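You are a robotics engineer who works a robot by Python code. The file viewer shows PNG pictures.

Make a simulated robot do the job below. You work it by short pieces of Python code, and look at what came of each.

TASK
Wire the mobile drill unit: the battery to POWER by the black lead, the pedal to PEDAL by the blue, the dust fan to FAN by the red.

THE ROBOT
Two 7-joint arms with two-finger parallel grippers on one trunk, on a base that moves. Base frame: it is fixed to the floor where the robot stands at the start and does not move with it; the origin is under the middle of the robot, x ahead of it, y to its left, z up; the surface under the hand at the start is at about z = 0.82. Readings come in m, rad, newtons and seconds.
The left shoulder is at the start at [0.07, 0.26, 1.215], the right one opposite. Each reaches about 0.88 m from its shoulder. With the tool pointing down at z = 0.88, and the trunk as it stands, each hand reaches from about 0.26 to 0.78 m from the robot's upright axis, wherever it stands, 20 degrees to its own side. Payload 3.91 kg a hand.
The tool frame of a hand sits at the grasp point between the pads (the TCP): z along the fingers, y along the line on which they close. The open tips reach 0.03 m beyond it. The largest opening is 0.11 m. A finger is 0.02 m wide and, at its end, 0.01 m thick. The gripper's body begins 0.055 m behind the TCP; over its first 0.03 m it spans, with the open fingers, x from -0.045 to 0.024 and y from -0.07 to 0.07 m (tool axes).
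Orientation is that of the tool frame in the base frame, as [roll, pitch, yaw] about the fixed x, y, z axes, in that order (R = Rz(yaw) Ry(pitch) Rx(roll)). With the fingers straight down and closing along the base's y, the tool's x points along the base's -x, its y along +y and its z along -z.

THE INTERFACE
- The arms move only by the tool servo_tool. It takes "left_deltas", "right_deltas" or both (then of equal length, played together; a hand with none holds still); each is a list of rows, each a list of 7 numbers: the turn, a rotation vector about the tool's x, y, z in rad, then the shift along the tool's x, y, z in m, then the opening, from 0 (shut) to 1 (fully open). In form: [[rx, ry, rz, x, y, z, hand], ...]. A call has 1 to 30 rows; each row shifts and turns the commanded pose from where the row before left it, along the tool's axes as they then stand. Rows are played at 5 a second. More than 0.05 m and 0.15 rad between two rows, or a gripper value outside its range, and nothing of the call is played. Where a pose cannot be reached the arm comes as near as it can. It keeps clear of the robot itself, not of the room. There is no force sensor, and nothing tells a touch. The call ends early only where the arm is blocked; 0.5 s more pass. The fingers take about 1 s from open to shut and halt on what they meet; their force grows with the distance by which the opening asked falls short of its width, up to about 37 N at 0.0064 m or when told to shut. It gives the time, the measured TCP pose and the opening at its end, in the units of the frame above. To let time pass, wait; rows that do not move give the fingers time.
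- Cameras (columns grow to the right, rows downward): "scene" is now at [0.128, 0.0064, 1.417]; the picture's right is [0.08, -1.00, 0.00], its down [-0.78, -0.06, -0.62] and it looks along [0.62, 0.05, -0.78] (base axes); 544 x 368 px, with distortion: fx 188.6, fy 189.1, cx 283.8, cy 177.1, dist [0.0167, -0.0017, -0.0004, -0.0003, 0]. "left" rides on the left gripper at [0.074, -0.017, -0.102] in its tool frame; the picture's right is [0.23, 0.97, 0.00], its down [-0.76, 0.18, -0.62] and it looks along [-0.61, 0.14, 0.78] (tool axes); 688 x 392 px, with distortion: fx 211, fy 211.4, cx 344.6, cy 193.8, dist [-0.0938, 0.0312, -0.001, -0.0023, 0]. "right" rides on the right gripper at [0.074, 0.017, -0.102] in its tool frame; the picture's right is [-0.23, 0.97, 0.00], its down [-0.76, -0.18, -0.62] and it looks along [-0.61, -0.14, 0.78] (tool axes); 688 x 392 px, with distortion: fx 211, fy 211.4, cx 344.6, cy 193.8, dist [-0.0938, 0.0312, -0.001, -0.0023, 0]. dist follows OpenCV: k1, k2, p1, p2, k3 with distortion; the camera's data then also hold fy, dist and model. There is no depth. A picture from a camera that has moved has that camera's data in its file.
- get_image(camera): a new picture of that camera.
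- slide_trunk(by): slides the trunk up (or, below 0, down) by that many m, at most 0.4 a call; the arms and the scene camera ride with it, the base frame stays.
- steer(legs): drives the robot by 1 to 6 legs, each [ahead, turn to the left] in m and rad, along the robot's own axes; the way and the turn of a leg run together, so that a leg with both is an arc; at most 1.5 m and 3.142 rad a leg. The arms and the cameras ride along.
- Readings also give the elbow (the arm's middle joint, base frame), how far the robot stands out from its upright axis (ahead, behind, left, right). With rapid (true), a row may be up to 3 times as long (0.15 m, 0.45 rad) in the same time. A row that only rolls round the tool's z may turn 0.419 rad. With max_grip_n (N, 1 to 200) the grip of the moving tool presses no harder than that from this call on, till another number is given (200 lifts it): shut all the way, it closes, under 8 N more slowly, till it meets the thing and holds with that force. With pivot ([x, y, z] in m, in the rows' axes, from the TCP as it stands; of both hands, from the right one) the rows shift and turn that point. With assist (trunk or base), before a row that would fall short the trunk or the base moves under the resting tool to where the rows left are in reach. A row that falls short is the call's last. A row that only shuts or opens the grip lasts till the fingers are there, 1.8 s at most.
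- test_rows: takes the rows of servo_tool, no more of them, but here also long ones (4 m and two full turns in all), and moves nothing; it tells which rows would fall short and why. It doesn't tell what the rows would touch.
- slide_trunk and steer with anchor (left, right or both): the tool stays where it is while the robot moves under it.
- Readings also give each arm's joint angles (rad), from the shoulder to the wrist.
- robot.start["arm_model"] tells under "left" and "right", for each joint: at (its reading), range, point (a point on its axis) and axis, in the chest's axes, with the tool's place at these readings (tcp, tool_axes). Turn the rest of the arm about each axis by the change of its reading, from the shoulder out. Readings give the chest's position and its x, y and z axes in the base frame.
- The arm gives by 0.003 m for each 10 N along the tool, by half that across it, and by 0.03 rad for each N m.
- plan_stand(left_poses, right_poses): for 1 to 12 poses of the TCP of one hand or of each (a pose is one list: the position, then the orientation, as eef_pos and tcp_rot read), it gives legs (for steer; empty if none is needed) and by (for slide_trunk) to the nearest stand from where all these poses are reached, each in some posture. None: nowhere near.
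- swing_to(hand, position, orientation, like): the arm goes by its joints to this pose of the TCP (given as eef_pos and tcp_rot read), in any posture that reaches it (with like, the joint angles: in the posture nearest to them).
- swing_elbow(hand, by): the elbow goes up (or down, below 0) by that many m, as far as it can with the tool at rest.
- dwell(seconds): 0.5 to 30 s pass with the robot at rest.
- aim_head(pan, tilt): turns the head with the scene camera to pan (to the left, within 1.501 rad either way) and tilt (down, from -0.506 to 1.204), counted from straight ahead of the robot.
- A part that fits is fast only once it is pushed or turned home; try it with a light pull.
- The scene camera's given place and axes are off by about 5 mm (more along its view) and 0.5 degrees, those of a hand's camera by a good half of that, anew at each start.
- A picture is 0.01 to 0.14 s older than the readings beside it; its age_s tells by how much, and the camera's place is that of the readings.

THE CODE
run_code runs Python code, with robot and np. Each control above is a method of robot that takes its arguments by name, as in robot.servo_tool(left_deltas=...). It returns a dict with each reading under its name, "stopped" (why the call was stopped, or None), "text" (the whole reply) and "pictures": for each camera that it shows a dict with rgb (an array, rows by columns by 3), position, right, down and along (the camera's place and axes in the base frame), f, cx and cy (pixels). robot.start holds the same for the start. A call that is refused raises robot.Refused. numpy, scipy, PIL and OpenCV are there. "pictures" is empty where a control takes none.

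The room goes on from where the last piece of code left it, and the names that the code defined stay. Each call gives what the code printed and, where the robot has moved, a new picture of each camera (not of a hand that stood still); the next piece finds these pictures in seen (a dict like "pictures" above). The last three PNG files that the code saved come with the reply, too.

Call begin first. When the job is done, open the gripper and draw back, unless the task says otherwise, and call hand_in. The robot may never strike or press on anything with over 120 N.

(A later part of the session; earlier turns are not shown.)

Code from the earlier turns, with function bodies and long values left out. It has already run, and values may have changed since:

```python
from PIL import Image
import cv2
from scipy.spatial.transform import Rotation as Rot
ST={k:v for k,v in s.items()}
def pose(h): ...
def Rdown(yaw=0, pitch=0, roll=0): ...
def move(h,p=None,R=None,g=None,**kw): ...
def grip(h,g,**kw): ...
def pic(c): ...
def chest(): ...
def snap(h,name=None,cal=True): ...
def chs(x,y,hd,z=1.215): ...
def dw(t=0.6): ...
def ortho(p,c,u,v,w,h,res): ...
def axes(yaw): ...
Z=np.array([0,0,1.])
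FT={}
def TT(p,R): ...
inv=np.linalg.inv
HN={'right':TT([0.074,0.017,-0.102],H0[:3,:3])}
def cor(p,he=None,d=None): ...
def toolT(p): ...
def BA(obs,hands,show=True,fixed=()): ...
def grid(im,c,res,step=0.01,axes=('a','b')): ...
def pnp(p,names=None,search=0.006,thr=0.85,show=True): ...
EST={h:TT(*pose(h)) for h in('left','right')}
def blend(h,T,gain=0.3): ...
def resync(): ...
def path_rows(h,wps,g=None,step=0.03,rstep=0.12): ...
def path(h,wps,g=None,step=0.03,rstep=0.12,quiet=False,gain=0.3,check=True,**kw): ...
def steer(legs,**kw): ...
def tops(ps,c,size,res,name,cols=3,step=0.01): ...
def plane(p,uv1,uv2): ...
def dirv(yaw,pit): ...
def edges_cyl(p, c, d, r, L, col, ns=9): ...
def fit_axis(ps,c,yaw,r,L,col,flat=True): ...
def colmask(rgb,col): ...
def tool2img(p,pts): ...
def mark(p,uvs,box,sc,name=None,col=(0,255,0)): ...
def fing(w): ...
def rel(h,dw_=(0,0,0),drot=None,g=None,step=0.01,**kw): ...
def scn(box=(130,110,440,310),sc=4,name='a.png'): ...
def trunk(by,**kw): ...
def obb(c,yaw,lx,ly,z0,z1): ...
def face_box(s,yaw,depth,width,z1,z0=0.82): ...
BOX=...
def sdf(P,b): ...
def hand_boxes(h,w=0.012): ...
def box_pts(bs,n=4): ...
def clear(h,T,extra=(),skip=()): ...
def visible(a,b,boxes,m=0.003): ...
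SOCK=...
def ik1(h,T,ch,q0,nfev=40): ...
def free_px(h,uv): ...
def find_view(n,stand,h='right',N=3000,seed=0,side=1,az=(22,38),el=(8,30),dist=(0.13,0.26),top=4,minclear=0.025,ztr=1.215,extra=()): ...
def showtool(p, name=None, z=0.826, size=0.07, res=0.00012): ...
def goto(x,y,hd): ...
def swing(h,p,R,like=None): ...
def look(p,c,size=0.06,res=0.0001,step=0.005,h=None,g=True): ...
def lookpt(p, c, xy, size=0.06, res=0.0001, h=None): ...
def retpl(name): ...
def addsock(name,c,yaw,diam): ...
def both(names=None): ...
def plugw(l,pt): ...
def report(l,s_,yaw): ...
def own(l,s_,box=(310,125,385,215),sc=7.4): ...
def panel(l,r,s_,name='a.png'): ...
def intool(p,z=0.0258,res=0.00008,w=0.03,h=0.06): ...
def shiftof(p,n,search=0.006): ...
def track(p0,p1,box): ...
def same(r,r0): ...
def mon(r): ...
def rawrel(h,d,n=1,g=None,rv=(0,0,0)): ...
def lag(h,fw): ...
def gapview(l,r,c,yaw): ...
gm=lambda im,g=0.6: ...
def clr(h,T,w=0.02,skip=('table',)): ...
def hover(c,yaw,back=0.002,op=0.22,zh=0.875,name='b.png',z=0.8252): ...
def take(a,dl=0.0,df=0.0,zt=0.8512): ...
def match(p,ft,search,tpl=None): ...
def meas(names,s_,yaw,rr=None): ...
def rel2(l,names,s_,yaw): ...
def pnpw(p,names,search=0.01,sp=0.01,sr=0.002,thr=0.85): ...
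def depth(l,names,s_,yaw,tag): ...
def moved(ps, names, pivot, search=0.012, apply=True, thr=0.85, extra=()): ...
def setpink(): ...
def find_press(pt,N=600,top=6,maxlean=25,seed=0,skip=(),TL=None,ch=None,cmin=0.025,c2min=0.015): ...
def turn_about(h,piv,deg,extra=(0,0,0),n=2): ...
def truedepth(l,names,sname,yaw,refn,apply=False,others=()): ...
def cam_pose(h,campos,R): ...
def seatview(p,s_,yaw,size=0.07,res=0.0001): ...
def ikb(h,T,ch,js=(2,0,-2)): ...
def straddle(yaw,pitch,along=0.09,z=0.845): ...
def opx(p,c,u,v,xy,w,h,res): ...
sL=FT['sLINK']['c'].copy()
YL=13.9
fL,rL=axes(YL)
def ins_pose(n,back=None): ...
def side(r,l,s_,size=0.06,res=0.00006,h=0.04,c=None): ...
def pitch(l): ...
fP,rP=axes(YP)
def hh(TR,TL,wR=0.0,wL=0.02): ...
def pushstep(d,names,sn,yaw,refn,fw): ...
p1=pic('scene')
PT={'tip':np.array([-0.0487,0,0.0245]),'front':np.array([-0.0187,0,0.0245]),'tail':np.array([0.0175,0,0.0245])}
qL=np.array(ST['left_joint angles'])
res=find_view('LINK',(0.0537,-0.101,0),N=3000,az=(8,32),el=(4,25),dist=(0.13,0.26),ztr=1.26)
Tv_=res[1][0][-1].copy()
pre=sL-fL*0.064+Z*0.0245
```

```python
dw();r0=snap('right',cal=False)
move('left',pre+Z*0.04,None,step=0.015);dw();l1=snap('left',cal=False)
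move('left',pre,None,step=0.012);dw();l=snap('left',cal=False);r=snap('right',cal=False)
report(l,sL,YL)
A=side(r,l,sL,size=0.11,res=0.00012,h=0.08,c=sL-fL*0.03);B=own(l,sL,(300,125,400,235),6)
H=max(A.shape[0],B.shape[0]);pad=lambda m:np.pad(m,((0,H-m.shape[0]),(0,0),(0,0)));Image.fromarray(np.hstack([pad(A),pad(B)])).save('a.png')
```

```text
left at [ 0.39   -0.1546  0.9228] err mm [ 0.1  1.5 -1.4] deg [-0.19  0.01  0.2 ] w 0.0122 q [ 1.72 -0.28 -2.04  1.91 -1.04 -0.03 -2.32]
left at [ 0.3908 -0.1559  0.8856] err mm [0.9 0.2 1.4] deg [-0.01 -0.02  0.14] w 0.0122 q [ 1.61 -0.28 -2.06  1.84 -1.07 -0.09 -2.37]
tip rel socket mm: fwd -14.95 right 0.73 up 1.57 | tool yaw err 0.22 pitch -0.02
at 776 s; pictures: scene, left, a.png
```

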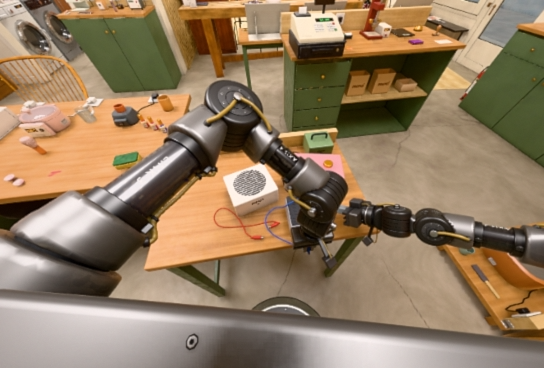

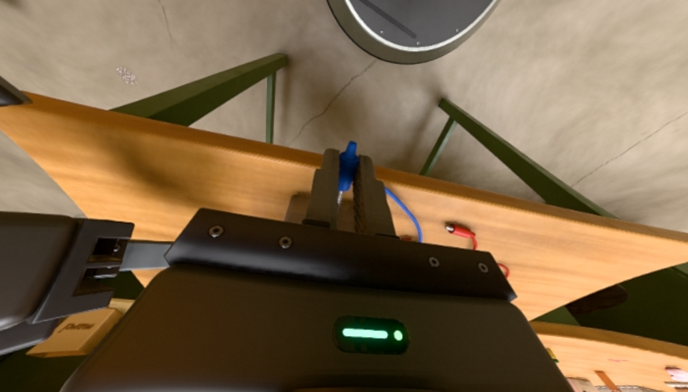

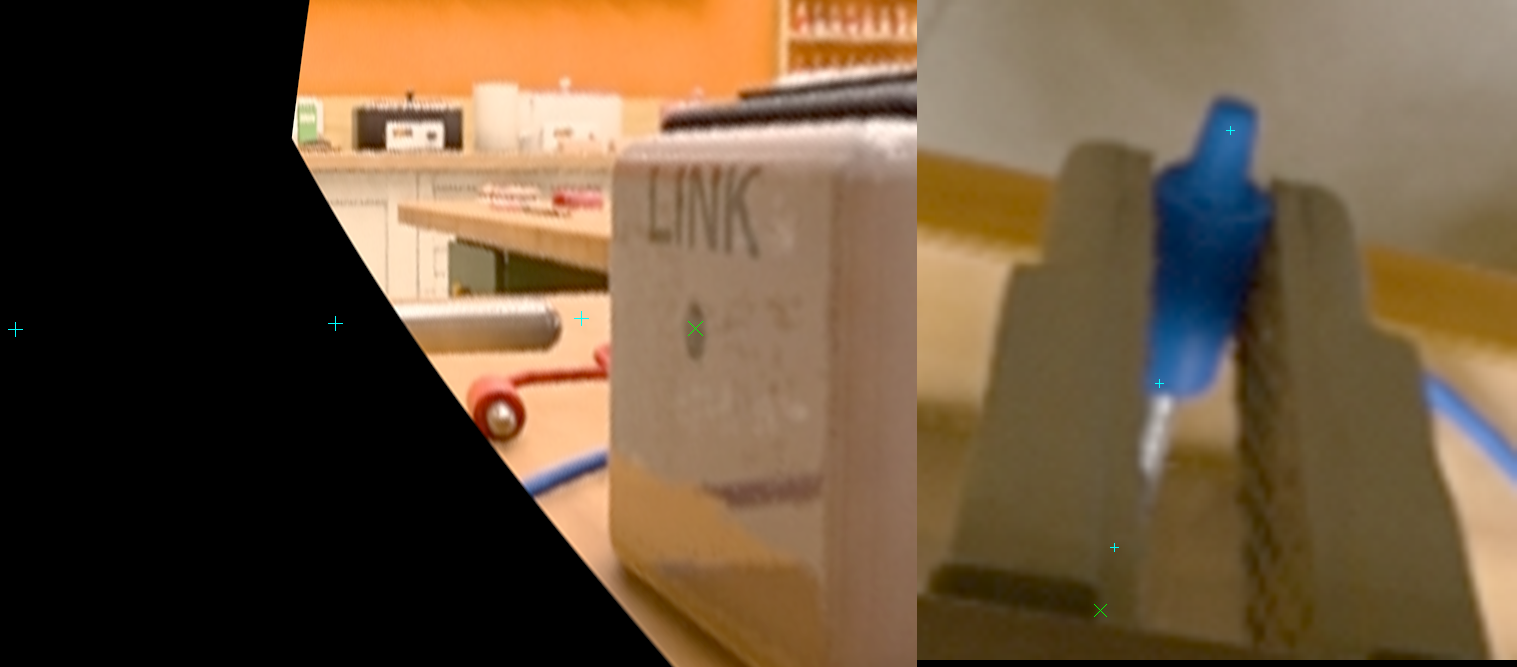

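```python
rLow=r
res2=find_view('LINK',(0.0537,-0.101,0),N=4000,az=(15,45),el=(32,46),dist=(0.13,0.26),ztr=1.26,top=8,seed=1)
print(pose('right')[1])
```

```text
d 0.206 az 33 el 34 clear 0.038 [536.  65.] p [ 0.3339 -0.2272  0.893 ] z [-0.25  0.95 -0.2 ] x [0.28 0.27 0.92] m 0.49 [ 0.57  0.96 -1.32  2.02 -0.53  0.49 -2.31]
d 0.207 az 37 el 34 clear 0.029 [489.  65.] p [ 0.3479 -0.232   0.8742] z [-0.14  0.93 -0.34] x [0.1  0.35 0.93] m 0.46 [ 0.57  0.98 -1.33  2.06 -0.5   0.3  -2.46]
d 0.198 az 22 el 39 clear 0.027 [231. 128.] p [ 0.4717 -0.2487  0.8715] z [ 0.64  0.64 -0.43] x [0.16 0.43 0.89] m 0.35 [ 0.55  0.94 -1.55  2.16  0.34 -0.46 -2.6 ]
d 0.208 az 16 el 36 clear 0.025 [463.  35.] p [ 0.5178 -0.2623  0.8877] z [-0.03  0.51 -0.86] x [-0.99 -0.14 -0.04] m 0.50 [ 1.23  0.74 -1.57  1.86 -0.97 -0.01  2.45]
d 0.209 az 24 el 35 clear 0.030 [186. 149.] p [ 0.4878 -0.267   0.88  ] z [ 0.78  0.56 -0.27] x [0.04 0.39 0.92] m 0.17 [ 0.49  0.9  -1.62  2.12  0.7  -0.37 -2.84]
d 0.199 az 22 el 41 clear 0.028 [377.  68.] p [ 0.4193 -0.2433  0.8717] z [-0.    0.84 -0.54] x [-0.08  0.53  0.84] m 0.47 [ 0.75  0.96 -1.38  2.04 -0.54  0.09 -2.49]
d 0.211 az 16 el 36 clear 0.033 [379.  77.] p [ 0.4197 -0.2507  0.8753] z [-0.07  0.91 -0.42] x [0.02 0.42 0.91] m 0.56 [ 0.76  0.97 -1.42  1.95 -0.48  0.32 -2.45]
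d 0.209 az 28 el 38 clear 0.033 [543.  60.] p [ 0.3734 -0.2738  0.8705] z [-0.47  0.69 -0.56] x [-0.31  0.46  0.83] m 0.26 [ 1.13  0.86 -1.77  1.91 -0.78  0.48 -2.75]
273 candidates
[[-0.5697 -0.6882  0.4492]
 [-0.2129  0.6515  0.7282]
 [-0.7938  0.3192 -0.5177]]
at 776 s; pictures: none, as the robot has not moved
```

```python
def find_view2(n,stand,Rnear,N=6000,seed=0,az=(22,38),el=(8,30),dist=(0.13,0.24),top=5,minclear=0.022,ztr=1.26,maxang=75,back=0.05,side_=1,h='right'):
    rng=np.random.default_rng(seed);s_,yw=SOCK[n];s_=np.array(s_);f_,r_=axes(yw)
    ob=[(ins_pose(n,b)@T,hh_) for T,hh_ in hand_boxes('left') for b in(None,-PT['front'][0])]
    cand=[];Hh=HN[h];Hi=inv(Hh)
    for i in range(N):
        a=np.radians(rng.uniform(*az));e=np.radians(rng.uniform(*el));d=rng.uniform(*dist)
        v=np.cos(e)*(side_*r_*np.cos(a)-f_*np.sin(a))+Z*np.sin(e);cp=s_+v*d
        if not visible(cp,s_-f_*0.004,list(BOX.values())): continue
        uv=(rng.uniform(100,590),rng.uniform(35,190))
        if not free_px(h,uv): continue
        dc=np.array([(uv[0]-344.6)/211,(uv[1]-193.8)/211,1]);dc/=np.linalg.norm(dc)
        R0=Rot.align_vectors([-v],[dc])[0]
        for k in range(4):
            R=(Rot.from_rotvec(-v*rng.uniform(-np.pi,np.pi))*R0).as_matrix()
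            T=TT(cp,R)@Hi
            if T[2,2]>-0.15 or np.degrees(Rot.from_matrix(T[:3,:3]@Rnear.T).magnitude())>maxang: continue
            w=R.T@(s_-f_*back-cp);u2=(344.6+211*w[0]/w[2],193.8+211*w[1]/w[2])
            if not(20<u2[0]<668 and 12<u2[1]) or not free_px(h,u2): continue
            c=clear(h,T,ob)
            if c>minclear: cand.append((d,d,np.degrees(a),np.degrees(e),c,uv,T))
    cand.sort(key=lambda z:z[0]);out=[];ch=chs(*stand,z=ztr)
    for c in cand[:40]:
        m,q=ik1(h,c[-1],ch,np.array(ST[h+'_joint angles']),30)
        if m>0.15:
            out.append(c[-1]);T=c[-1]
            print('d %.3f az %.0f el %.0f clear %.3f'%c[1:5],np.round(c[5]),'p',T[:3,3],'z',np.round(T[:3,2],2),'x',np.round(T[:3,0],2),'m %.2f'%m,np.round(q,2))
            if len(out)>=top:break
    print(len(cand),'candidates');return out
stand=(0.0537,-0.101,0)
hi=find_view2('LINK',stand,pose('right')[1],az=(15,45),el=(32,46))
lo=find_view2('LINK',stand,pose('right')[1],az=(15,32),el=(3,12))
```

```text
d 0.214 az 22 el 38 clear 0.025 [386.  95.] p [ 0.4808 -0.2446  0.8936] z [-0.18  0.73 -0.66] x [-0.97 -0.03  0.23] m 0.44 [ 1.01  0.8  -1.36  1.84 -0.93  0.24  2.56]
d 0.218 az 17 el 37 clear 0.024 [486. 106.] p [ 0.4875 -0.2741  0.8801] z [-0.27  0.36 -0.89] x [-0.95 -0.24  0.19] m 0.42 [ 1.4   0.63 -1.8   1.79 -1.05  0.2   2.51]
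d 0.218 az 26 el 33 clear 0.030 [384. 120.] p [ 0.4608 -0.2446  0.8876] z [-0.2   0.8  -0.56] x [-0.96 -0.04  0.28] m 0.48 [ 0.87  0.83 -1.26  1.83 -0.9   0.31  2.53]
d 0.221 az 25 el 36 clear 0.022 [555. 123.] p [ 0.4841 -0.2959  0.8833] z [-0.09  0.14 -0.99] x [-0.96 -0.28  0.04] m 0.37 [ 1.52  0.58 -1.94  1.98 -1.09 -0.08  2.64]
d 0.221 az 35 el 32 clear 0.023 [475. 101.] p [ 0.4566 -0.279   0.8792] z [-0.02  0.48 -0.88] x [-1.   -0.02  0.02] m 0.36 [ 1.17  0.84 -1.57  2.08 -0.97 -0.15  2.65]
19 candidates
d 0.209 az 16 el 8 clear 0.022 [479.  90.] p [ 0.5243 -0.2487  0.8882] z [ 0.32  0.76 -0.56] x [-0.46 -0.4  -0.8 ] m 0.54 [ 0.62  0.87 -1.04  1.97 -0.59 -0.17  1.21]
d 0.209 az 17 el 7 clear 0.024 [469.  78.] p [ 0.5174 -0.2483  0.9029] z [ 0.38  0.81 -0.45] x [-0.31 -0.35 -0.88] m 0.50 [ 0.58  0.92 -1.09  2.02 -0.39 -0.12  1.04]
d 0.213 az 29 el 3 clear 0.023 [373. 118.] p [ 0.4639 -0.2393  0.8829] z [ 0.12  0.92 -0.37] x [-0.59 -0.24 -0.78] m 0.59 [ 0.65  0.94 -1.28  1.93 -0.39  0.23  1.31]
d 0.213 az 27 el 10 clear 0.024 [482. 102.] p [ 0.5023 -0.2648  0.8777] z [ 0.38  0.66 -0.64] x [-0.62 -0.33 -0.71] m 0.43 [ 0.59  0.91 -1.07  2.08 -0.59 -0.37  1.42]
d 0.213 az 23 el 9 clear 0.023 [396.  94.] p [ 0.484  -0.2402  0.9056] z [ 0.2   0.87 -0.45] x [-0.4  -0.35 -0.85] m 0.50 [ 0.71  0.95 -1.26  2.02 -0.42  0.05  1.18]
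111 candidates
at 776 s; pictures: none, as the robot has not moved
```

```python
Tlo,Thi=lo[4].copy(),hi[0].copy()
def viewto(T,out=0.03):
    move('right',pose('right')[0]+rL*out+Z*0.02,None,quiet=True);move('right',T[:3,3]+rL*out+Z*0.02,T[:3,:3],quiet=True,rstep=0.14);move('right',T[:3,3],None,step=0.015);dw()
    return snap('right',cal=False)
rA=viewto(Tlo);rB=viewto(Thi);l=snap('left',cal=False)
for r_ in(rA,rB): pnp(r_,['LINK','sLINK'],0.004)
Image.fromarray(np.vstack([side(r_,l,sL,size=0.09,res=0.00007,h=0.035,c=sL-fL*0.025) for r_ in(rA,rB)])).save('a.png')
```

```text
right at [ 0.4824 -0.2388  0.9061] err mm [-1.6  1.4  0.5] deg [0.05 0.01 0.04] w 0.0 q [ 1.03  0.97 -1.74  2.02 -0.14  0.06  1.24]
right at [ 0.4799 -0.2438  0.8938] err mm [-0.9  0.8  0.2] deg [-0.23 -0.07 -0.05] w 0.0 q [ 1.21  0.81 -1.7   1.86 -0.69  0.28  2.64]
pnp [('LINK', 0.9), ('sLINK', 0.93)] shift mm [ 0.66 -0.21 -0.84] mrad [ 0.1 -0.3 -0.1] rms 0.09
pnp [('LINK', 0.89)] shift mm [ 0.93 -0.73 -0.87] mrad [-0.4 -0.2 -0. ] rms 0.04
at 785 s; pictures: scene, right, a.png
```

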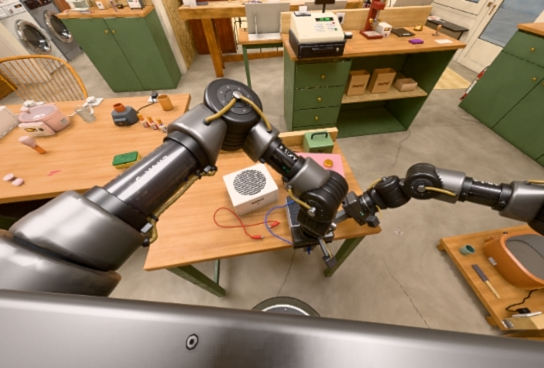

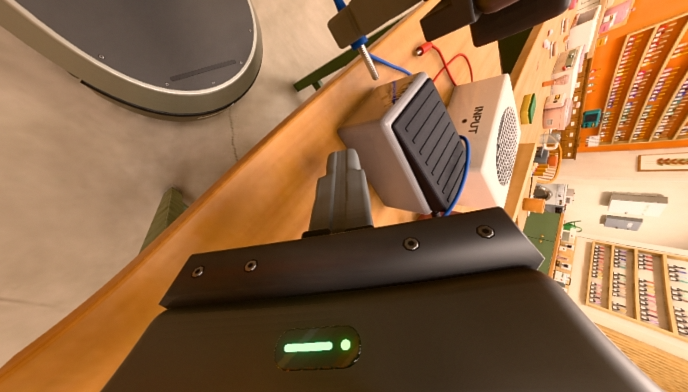

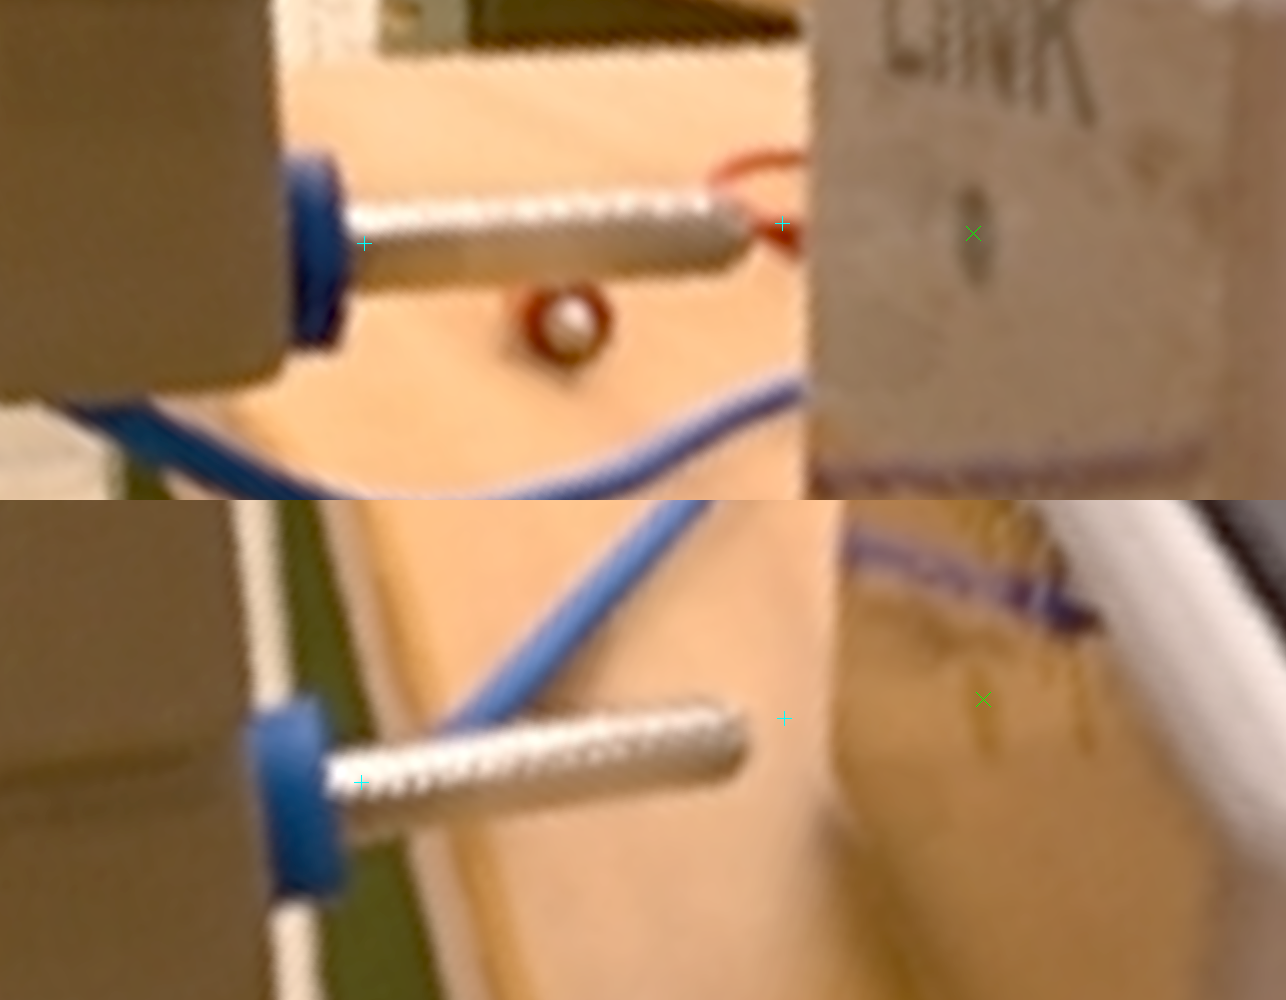

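```python
def sray(r,c,xy,size,res,h):
    pc=cor(r);o=pc['position'];v=c-o;v/=np.linalg.norm(v);u=np.cross(v,Z);u/=np.linalg.norm(u);dn=np.cross(v,u)
    W=int(round(size/res));H=int(round(h/res));P=c+u*(xy[0]-(W-1)/2)*res+dn*(xy[1]-(H-1)/2)*res;d=P-o;return o,d/np.linalg.norm(d)
def stretch(im):
    g=im.astype(float).mean(2);lo_,hi_=np.percentile(g,(1,99));return np.repeat(np.clip((g-lo_)/(hi_-lo_)*255,0,255).astype(np.uint8)[...,None],3,2)
def sockcrop(r,s_,yaw,size=0.022,res=0.00005):
    f_,r_=axes(yaw);im=stretch(ortho(r,s_,r_,-Z,size,size,res));n=im.shape[0];im=np.ascontiguousarray(im)
    cv2.circle(im,(n//2,n//2),int(0.0036/res),(0,255,0),1);return im
Image.fromarray(np.hstack([sockcrop(r_,sL,YL) for r_ in(rLow,rA,rB)])).save('a.png')
c_=sL-fL*0.025
def pinaxis(views,s_,yaw,c_,size=0.09,res=0.00007,h=0.035):
    f_,r_=axes(yaw);N=[]
    for r,a,b in views:
        o,d1=sray(r,c_,a,size,res,h);o,d2=sray(r,c_,b,size,res,h);n=np.cross(d1,d2);N.append((o,n/np.linalg.norm(n)))
    out=[]
    for al in(-0.045,-0.018,0):
        A=np.array([n for o,n in N]+[f_]);b=np.array([n@o for o,n in N]+[f_@s_+al]);X=np.linalg.lstsq(A,b,rcond=None)[0];e=X-s_
        print('along %.0f right %.2f up %.2f'%(al*1e3,e@r_*1e3,e[2]*1e3));out.append(X)
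    return out
X=pinaxis([(rA,(360,246.5),(720,230)),(rB,(360,299),(700,244.5))],sL,YL,c_)
report(l,sL,YL)
```

```text
along -45 right 2.72 up 1.65
along -18 right 2.09 up 1.47
along 0 right 1.68 up 1.35
tip rel socket mm: fwd -14.96 right 0.73 up 1.56 | tool yaw err 0.22 pitch -0.03
at 785 s; pictures: a.png
```

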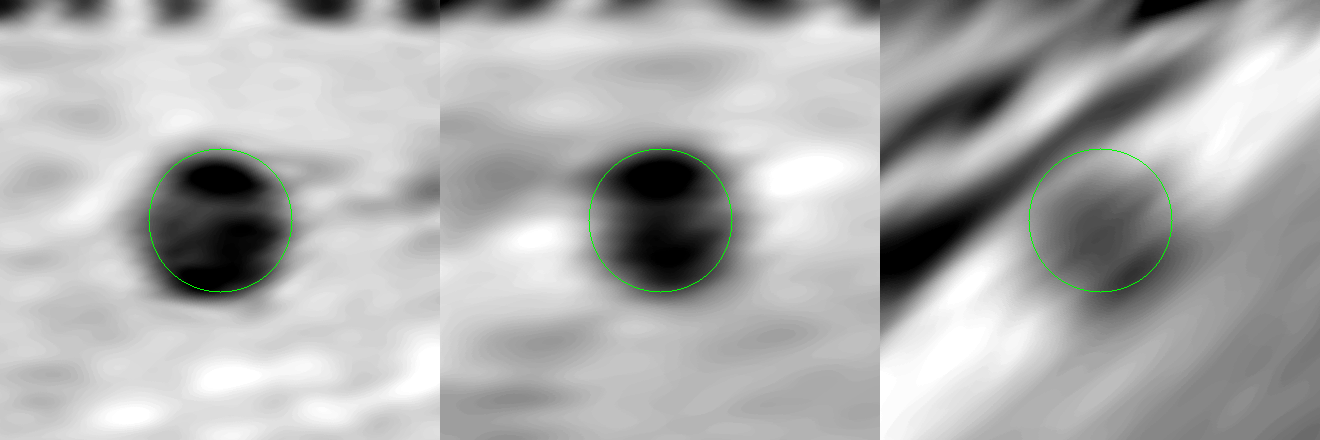

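```python
X=pinaxis([(rA,(360,245),(720,228.5)),(rB,(358,286),(698,231.5))],sL,YL,c_)
rawrel('left',-rL*0.0008-Z*0.0013+fL*0.0125,3);dw()
l=snap('left',cal=False);rB2=same(snap('right',cal=False),rB);report(l,sL,YL)
def side2(r,l,s_,yaw,size=0.06,res=0.00005,h=0.025,back=0.015,rad=0.003):
    f_,r_=axes(yaw);c=s_-f_*back;im=side(r,l,s_,size,res,h,c);pc=cor(r);o=pc['position'];v=c-o;v/=np.linalg.norm(v);u=np.cross(v,Z);u/=np.linalg.norm(u);dn=np.cross(v,u)
    def px(X):
        w=X-o;Q=o+w*np.dot(c-o,v)/np.dot(w,v)-c;return (int(round(Q@u/res+(im.shape[1]-1)/2)),int(round(Q@dn/res+(im.shape[0]-1)/2)))
    n=np.cross(f_,s_-o);n/=np.linalg.norm(n)
    for sg in(-1,1):
        for al in np.arange(-0.04,0.004,0.002): cv2.circle(im,px(s_+f_*al+n*rad*sg),1,(0,255,0),-1)
    return im
Image.fromarray(side2(rB2,l,sL,YL)).save('a.png')
```

```text
along -45 right 1.12 up 1.48
along -18 right 0.46 up 1.30
along 0 right 0.02 up 1.18
tip rel socket mm: fwd -1.09 right 0.33 up -0.90 | tool yaw err 0.28 pitch -0.05
at 786 s; pictures: scene, left, a.png
```

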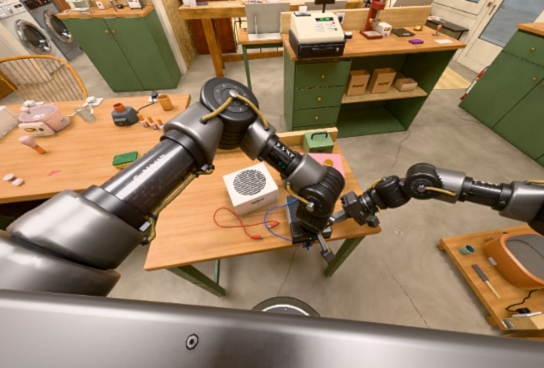

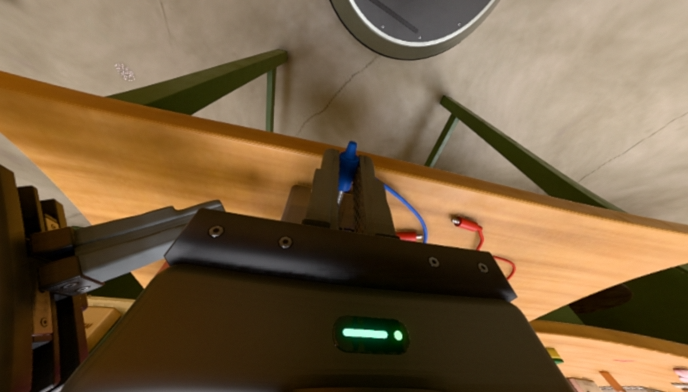

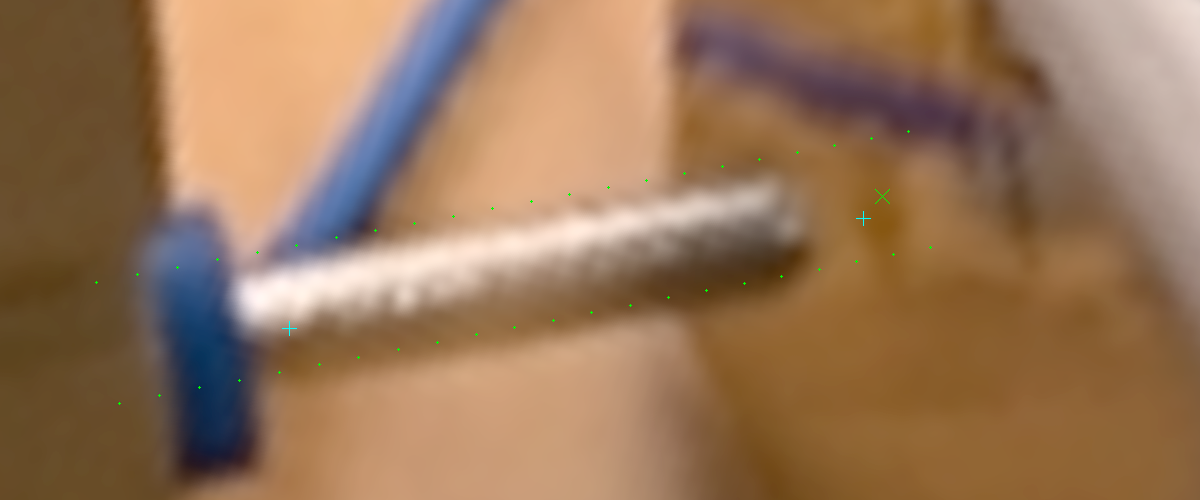

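```python
rA=viewto(Tlo);pnp(rA,['LINK','sLINK'],0.004);l=snap('left',cal=False)
Image.fromarray(side2(rA,l,sL,YL)).save('a.png')
```

```text
right at [ 0.4846 -0.2389  0.9059] err mm [0.6 1.3 0.3] deg [ 0.02  0.1  -0.14] w 0.0 q [ 1.02  0.96 -1.74  2.01 -0.14  0.06  1.24]
pnp [('LINK', 0.89), ('sLINK', 0.87)] shift mm [ 1.12 -0.   -0.2 ] mrad [-0.1 -0.3 -0.1] rms 0.09
at 791 s; pictures: scene, right, a.png
```

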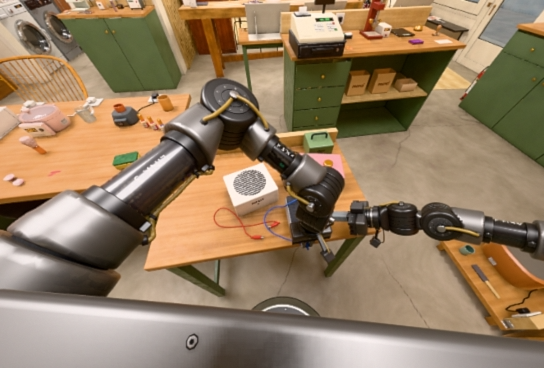

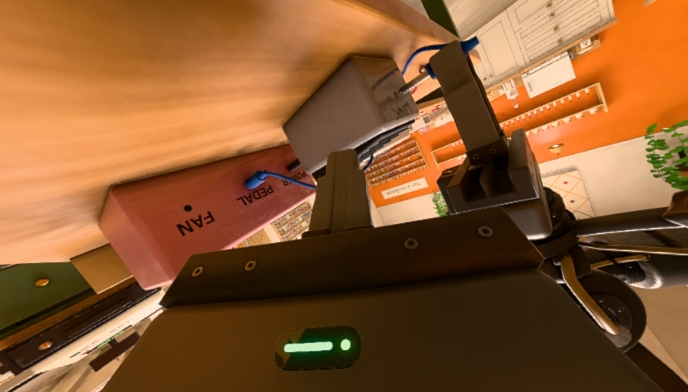

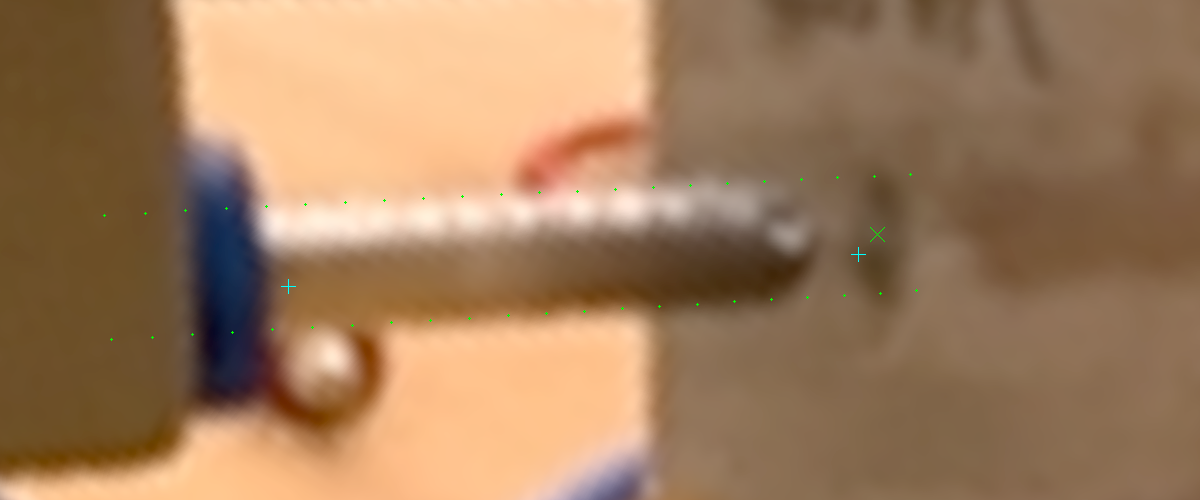

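```python
ims=[]
for i,d in enumerate((0.004,0.003,0.003,0.003)):
    rawrel('left',fL*d-(Z*0.0002 if i==0 else 0));dw(0.5)
    l=snap('left',cal=False);r=same(snap('right',cal=False),rA);report(l,sL,YL)
    print('pitch',round(pitch(l),2),'lag',lag('left',fL),'pedal',track(rA,r,(290,115,345,150)),track(rA,r,(388,102,410,120)))
    ims.append(side2(r,l,sL,YL,res=0.00008,h=0.02))
Image.fromarray(np.vstack(ims)).save('a.png')
```

```text
tip rel socket mm: fwd 1.72 right -0.56 up 0.09 | tool yaw err 0.24 pitch 0.02
pitch 0.02 lag 0.4 pedal (0.41, -0.24, 1.0) (-0.05, -0.12, 0.99)
tip rel socket mm: fwd 4.30 right 0.05 up -0.35 | tool yaw err 0.30 pitch 0.01
pitch 0.01 lag 0.0 pedal (0.39, -0.21, 1.0) (-0.0, -0.1, 0.99)
tip rel socket mm: fwd 7.17 right -0.50 up -0.57 | tool yaw err 0.14 pitch 0.14
pitch 0.14 lag 0.6 pedal (0.36, -0.19, 1.0) (-0.16, 0.09, 0.99)
tip rel socket mm: fwd 10.07 right 0.97 up 0.53 | tool yaw err 0.17 pitch -0.01
pitch -0.01 lag 0.6 pedal (0.41, -0.24, 1.0) (-0.08, 0.05, 0.99)
at 795 s; pictures: scene, left, a.png
```

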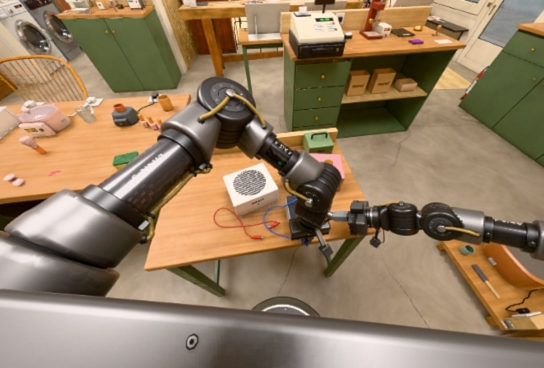

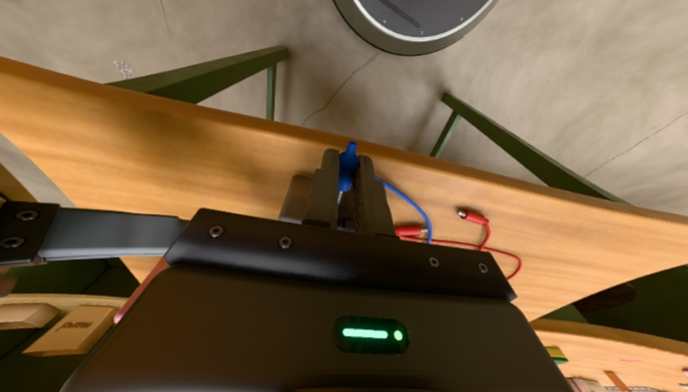

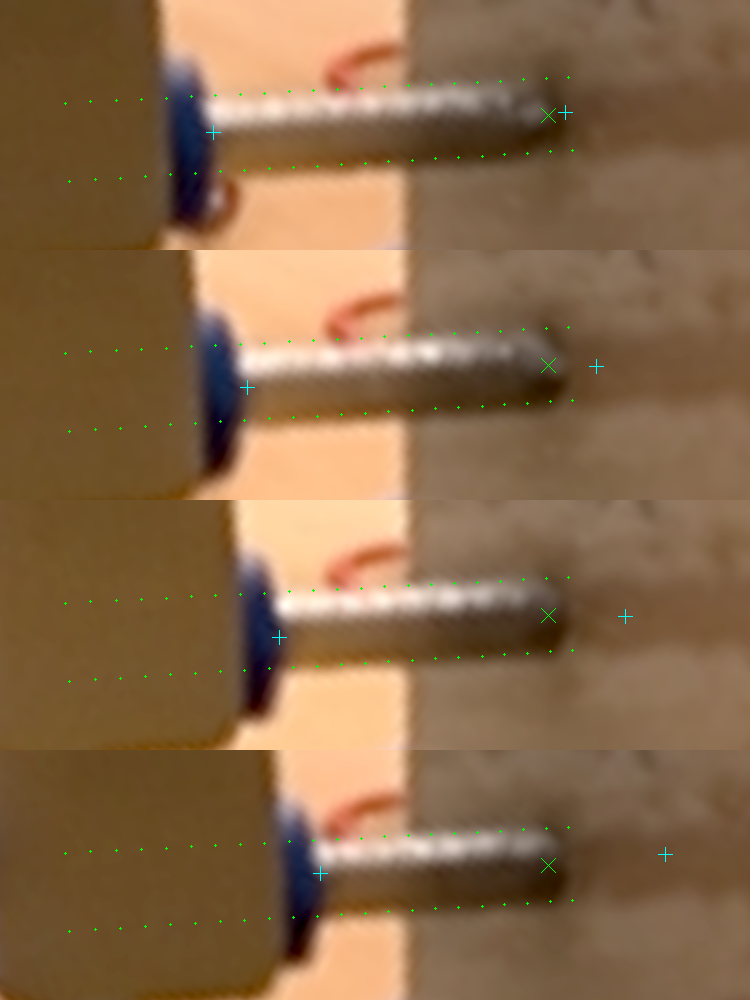

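```python
rawrel('left',fL*0.002);dw(0.5)
move('right',pose('right')[0]+rL*0.06+Z*0.03,None)
move('right',[0.58,-0.33,1.03],Rdown(150,5,-10),rstep=0.14)
dw();v1=snap('right',cal=False)
print(ST['right_joint angles'])
TLend=TT(sL-fL*0.0187+Z*0.0245,Rdown(YL))
for along,pit,z in[(0.09,12,0.857),(0.075,18,0.857),(0.06,25,0.857),(0.09,15,0.845)]:
    T=straddle(194.5,pit,along,z);print(along,pit,round(hh(T,TLend,0.11,0.013),3),clr('right',T,0.105),max((ik1('right',T,chest(),[1.6,0.3,-2,1.3,-1.1,0.3,j],25) for j in(1.5,-1.5)),key=lambda z:z[0]))
```

```text
right at [ 0.4991 -0.2966  0.9342] err mm [ 0.1  0.7 -1.5] deg [ 0.01 -0.01 -0.2 ] w 0.0 q [ 1.09  1.09 -1.7   2.   -0.21  0.22  1.26]
right at [ 0.5811 -0.3295  1.0298] err mm [ 1.1  0.5 -0.2] deg [-0.06  0.35  0.05] w 0.0 q [ 1.87  0.64 -1.97  1.82 -1.11  0.25  0.16]
[1.871, 0.637, -1.974, 1.82, -1.112, 0.246, 0.159]
0.09 12 0.023 {'pink': 32.7, 'fan': 34.2, 'pedal': -39.1} (np.float64(0.29306666258685676), array([ 1.5957, -0.1084, -2.1148,  1.2994, -1.1291,  0.3577, -0.4001]))
0.075 18 0.021 {'pink': 18.9, 'fan': 34.2, 'pedal': -39.9} (np.float64(0.2570919598303032), array([ 1.5964, -0.1443, -2.1659,  1.2421, -1.1372,  0.4962, -0.4307]))
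0.06 25 0.022 {'pink': 1.9, 'fan': 34.6, 'pedal': -39.8} (np.float64(0.20185706992203212), array([ 1.5915, -0.1996, -2.2488,  1.1551, -1.1438,  0.674 , -0.481 ]))
0.09 15 0.03 {'pink': 13.9, 'fan': 20.1, 'pedal': -36.4} (np.float64(0.25562125412221026), array([ 1.5643, -0.1458, -2.1489,  1.1964, -1.1421,  0.4315, -0.4613]))
at 801 s; pictures: scene, right
```

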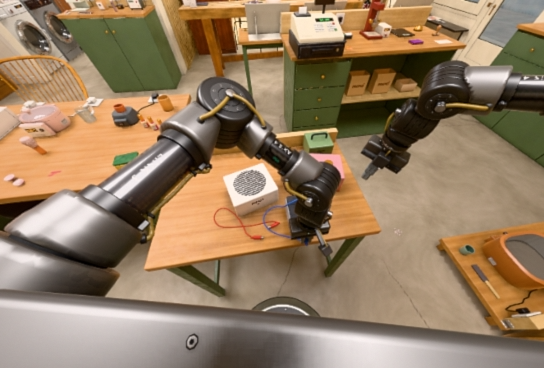

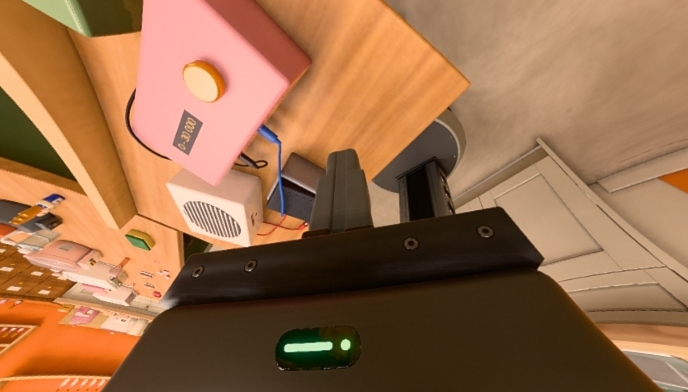

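```python
move('right',[0.60,-0.22,1.04],Rdown(194.5,5),rstep=0.14);dw();v2=snap('right',cal=False)
move('right',[0.575,-0.115,1.03],Rdown(194.5,10),rstep=0.14);grip('right',1.0);dw();v3=snap('right',cal=False)
print(hh(EST['right'],EST['left'],0.11,0.013))
cc=sL+fL*0.1
ims=[grid(ortho(p,np.r_[cc[:2],0.895],rL,-fL,0.22,0.22,0.00035),0,0.00035,0.02) for p in(v2,v3)];Image.fromarray(np.hstack(ims)).save('a.png')
```

```text
right at [ 0.6009 -0.218   1.0415] err mm [0.9 2.  1.5] deg [ 0.22 -0.02 -0.02] w 0.0 q [ 1.94  0.17 -2.08  1.54 -1.18  0.46 -0.49]
right at [ 0.5753 -0.1156  1.0291] err mm [ 0.3 -0.6 -0.9] deg [-0.04  0.02  0.17] w 0.0 q [ 1.89 -0.09 -2.06  1.35 -1.21  0.58 -0.4 ]
width 0.1099
0.07194414472017044
at 807 s; pictures: scene, right, a.png
```

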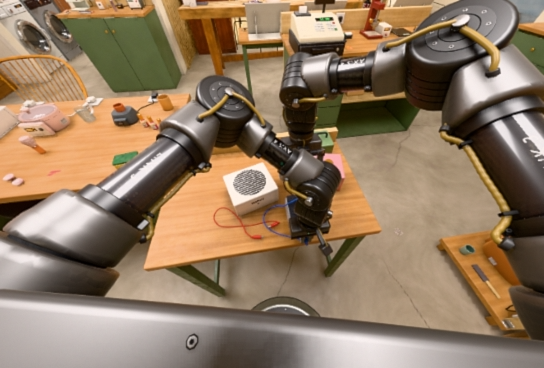

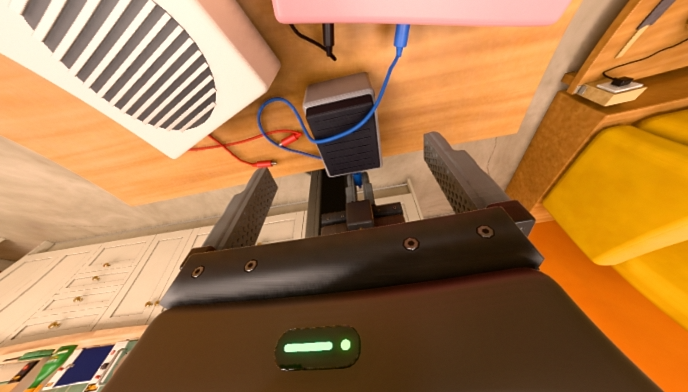

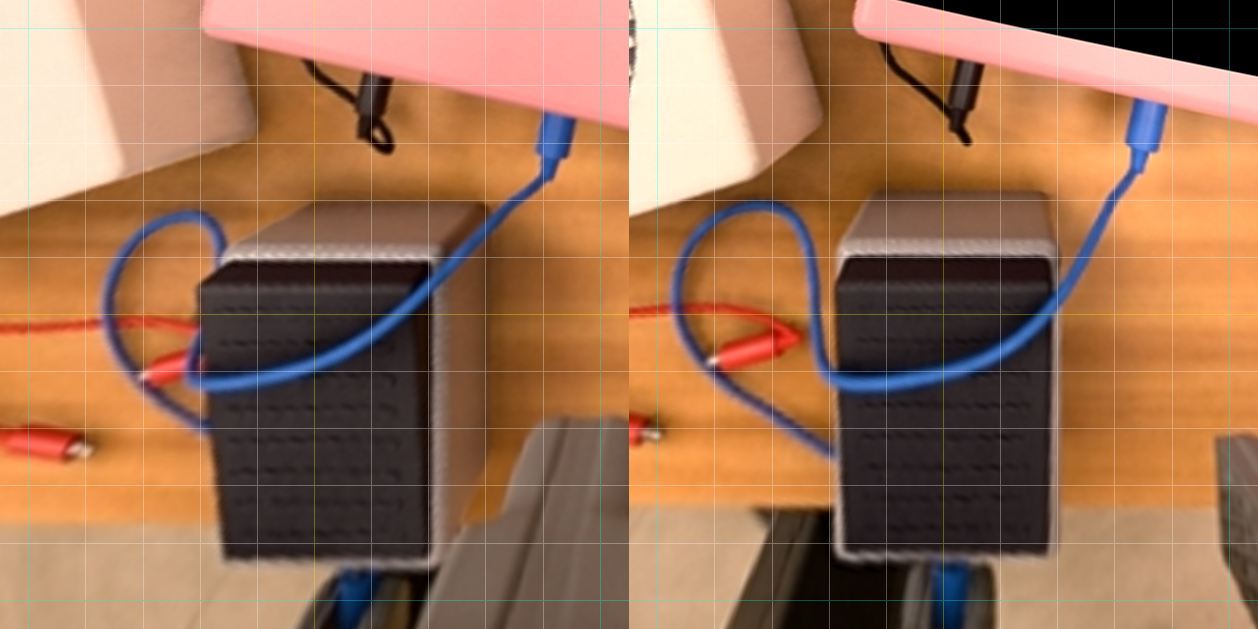

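```python
print(BOX['pedal'])
Tb=straddle(YL+180,12,0.135,0.858);print(Tb[:3,2],Tb[:3,3])
print(round(hh(Tb,TLend,0.026,0.013),3),clr('right',Tb,0.026),max((ik1('right',Tb,chest(),[1.6,0.3,-2,1.3,-1.1,0.3,j],25) for j in(1.5,-1.5)),key=lambda z:z[0]))
print('black tail along',(FT['sPOWER']['c']-fP*0.035-sL)@fL,(FT['sPOWER']['c']-fP*0.035-sL)@rL)
grip('right',0.24)
move('right',Tb[:3,3]+Z*0.10,Tb[:3,:3])
move('right',Tb[:3,3]+Z*0.045,None,step=0.015);dw();v4=snap('right',cal=False)
ims=[grid(ortho(v4,np.r_[(sL+fL*0.12)[:2],z],rL,-fL,0.12,0.12,0.0002),0,0.0002,0.01) for z in(0.88,0.8195)];Image.fromarray(np.hstack(ims)).save('a.png')
```

```text
(array([[ 0.9707, -0.2402,  0.    ,  0.5103],
       [ 0.2402,  0.9707,  0.    , -0.1263],
       [ 0.    ,  0.    ,  1.    ,  0.86  ],
       [ 0.    ,  0.    ,  0.    ,  1.    ]]), array([0.06  , 0.0415, 0.04  ]))
[-0.2018 -0.0499 -0.9781] [ 0.5891 -0.1068  0.8873]
0.069 {'pink': 21.2, 'fan': 31.2, 'pedal': 5.2} (np.float64(0.19510043866950433), array([ 1.585 , -0.2063, -2.1852,  1.0161, -1.1498,  0.5031, -0.5524]))
black tail along 0.15238025935086857 0.0011778633444965037
width 0.0267
right at [ 0.5904 -0.1061  0.9875] err mm [1.3 0.7 0.2] deg [ 0.22 -0.03 -0.02] w 0.0267 q [ 1.8  -0.16 -2.13  1.18 -1.18  0.62 -0.48]
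right at [ 0.5883 -0.1058  0.9327] err mm [-0.8  1.   0.4] deg [ 0.15 -0.02 -0.13] w 0.0267 q [ 1.7  -0.18 -2.18  1.13 -1.13  0.56 -0.48]
at 811 s; pictures: scene, right, a.png
```

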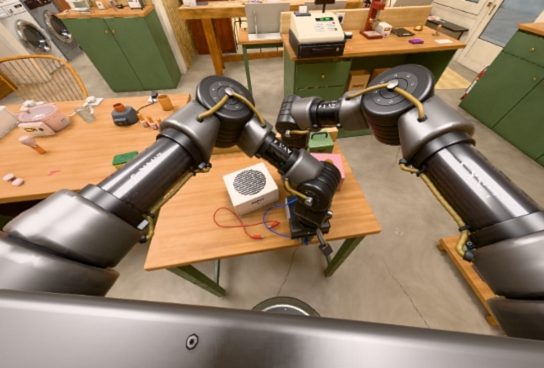

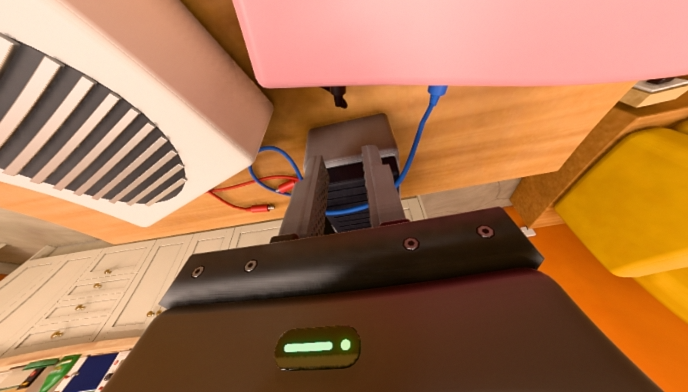

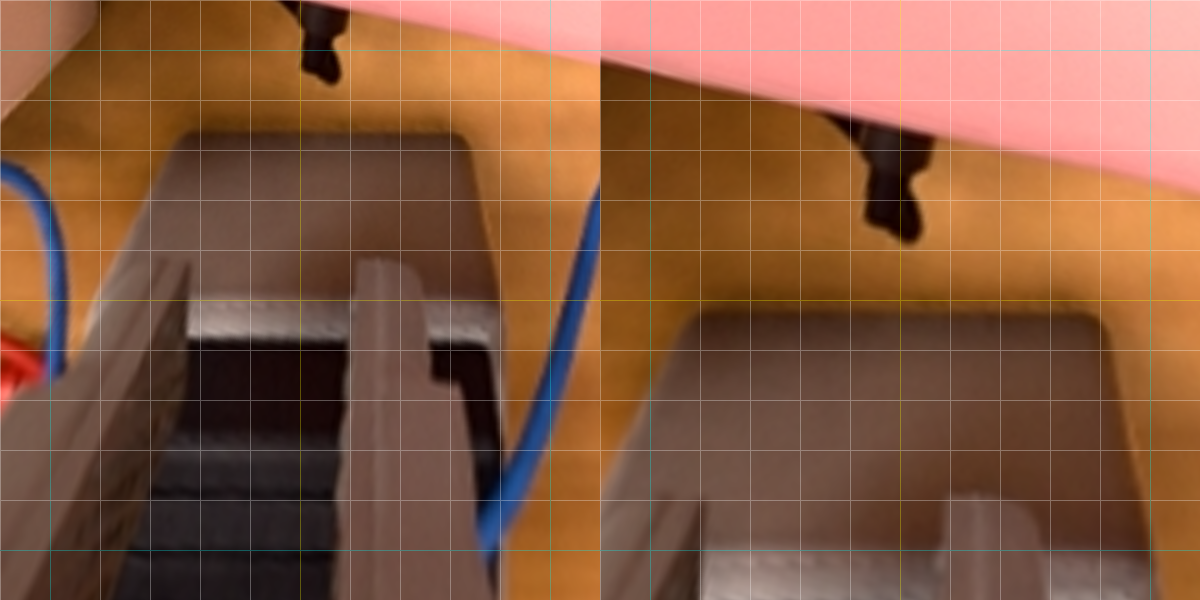

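```python
move('right',Tb[:3,3],None,step=0.012);dw(0.5)
l0=snap('left',cal=False);v5=snap('right',cal=False)
rawrel('right',-fL*0.005,2);dw(0.5);v6=snap('right',cal=False);l1=snap('left',cal=False)
print(lag('right',-fL),track(l0,l1,(275,165,315,215)),pitch(l1))
Image.fromarray(np.hstack([mark(p,[],(260,60,440,240),4) for p in(v5,v6)])).save('a.png')
```

```text
right at [ 0.5896 -0.1078  0.887 ] err mm [ 0.5 -1.  -0.3] deg [ 0.36 -0.13 -0.02] w 0.0267 q [ 1.58 -0.2  -2.18  1.01 -1.15  0.49 -0.56]
0.2 (-0.06, -0.19, 1.0) -0.0018440973945768433
at 814 s; pictures: scene, right, a.png
```

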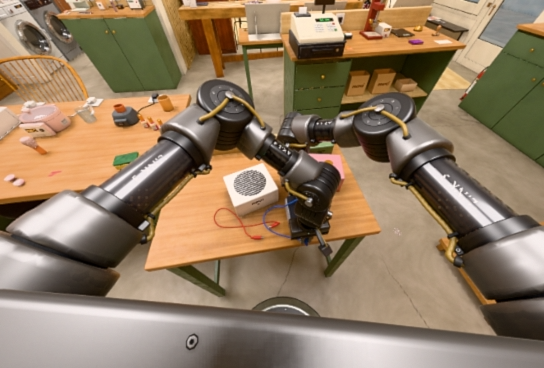

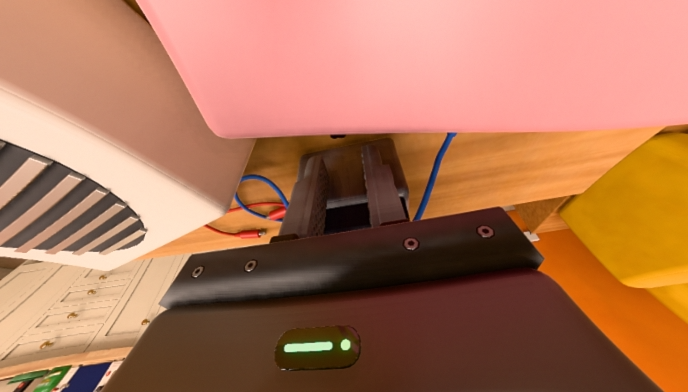

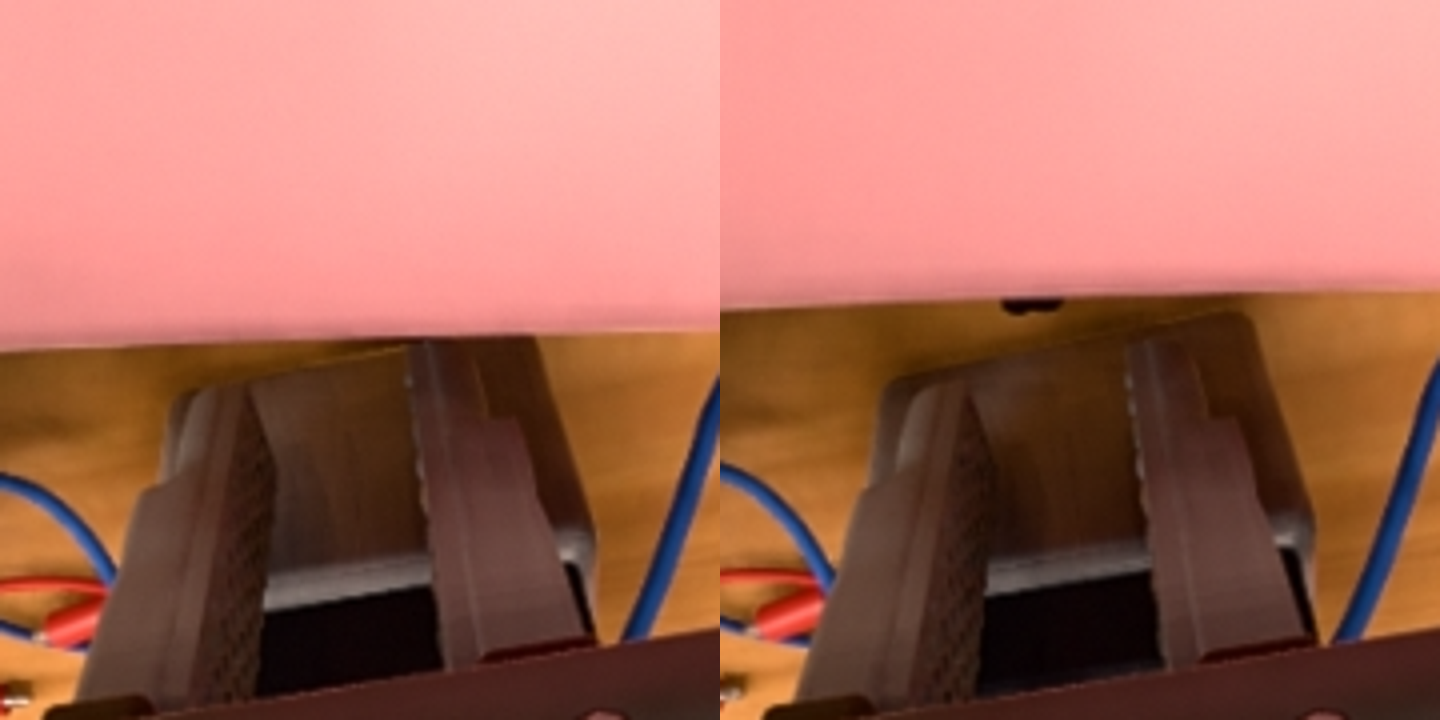

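```python
def pitchR(): 
    R=pose('right')[1];return np.degrees(np.arcsin(-R[2,0]))
lp=l1
def push2(dl,dr,fw,s_,box=(275,165,315,215)):
    global lp
    if dr: rawrel('right',-fw*dr)
    rawrel('left',fw*dl);dw(0.5);l=snap('left',cal=False)
    print('L along %.1f lag %.1f pitch %.2f | R along %.1f lag %.1f pitch %.2f'%((plugw(l,PT['tip'])-s_)@fw*1e3,lag('left',fw),pitch(l),(pose('right')[0]-s_)@fw*1e3,lag('right',-fw),pitchR()),track(lp,l,box));lp=l;return l
l=push2(0.0,0.0,fL,sL)
for i in range(4): l=push2(0.003,0.001,fL,sL)
Image.fromarray(np.hstack([mark(p,[],(260,125,400,235),5) for p in(l1,l)])).save('a.png')
```

```text
L along 12.3 lag -0.3 pitch -0.00 | R along 136.5 lag 0.2 pitch 11.75 (-0.01, 0.05, 1.0)
L along 14.3 lag 1.0 pitch -0.03 | R along 135.3 lag 0.0 pitch 11.75 (0.23, -1.72, 1.0)
L along 18.0 lag 0.8 pitch 0.11 | R along 135.2 lag 0.9 pitch 11.63 (0.38, -3.08, 1.0)
L along 20.4 lag 1.8 pitch -0.05 | R along 134.3 lag 1.0 pitch 11.57 (0.26, -2.24, 0.99)
L along 21.4 lag 2.6 pitch -0.52 | R along 135.2 lag 2.9 pitch 11.52 (0.25, -1.33, 1.0)
at 820 s; pictures: scene, left, a.png
```

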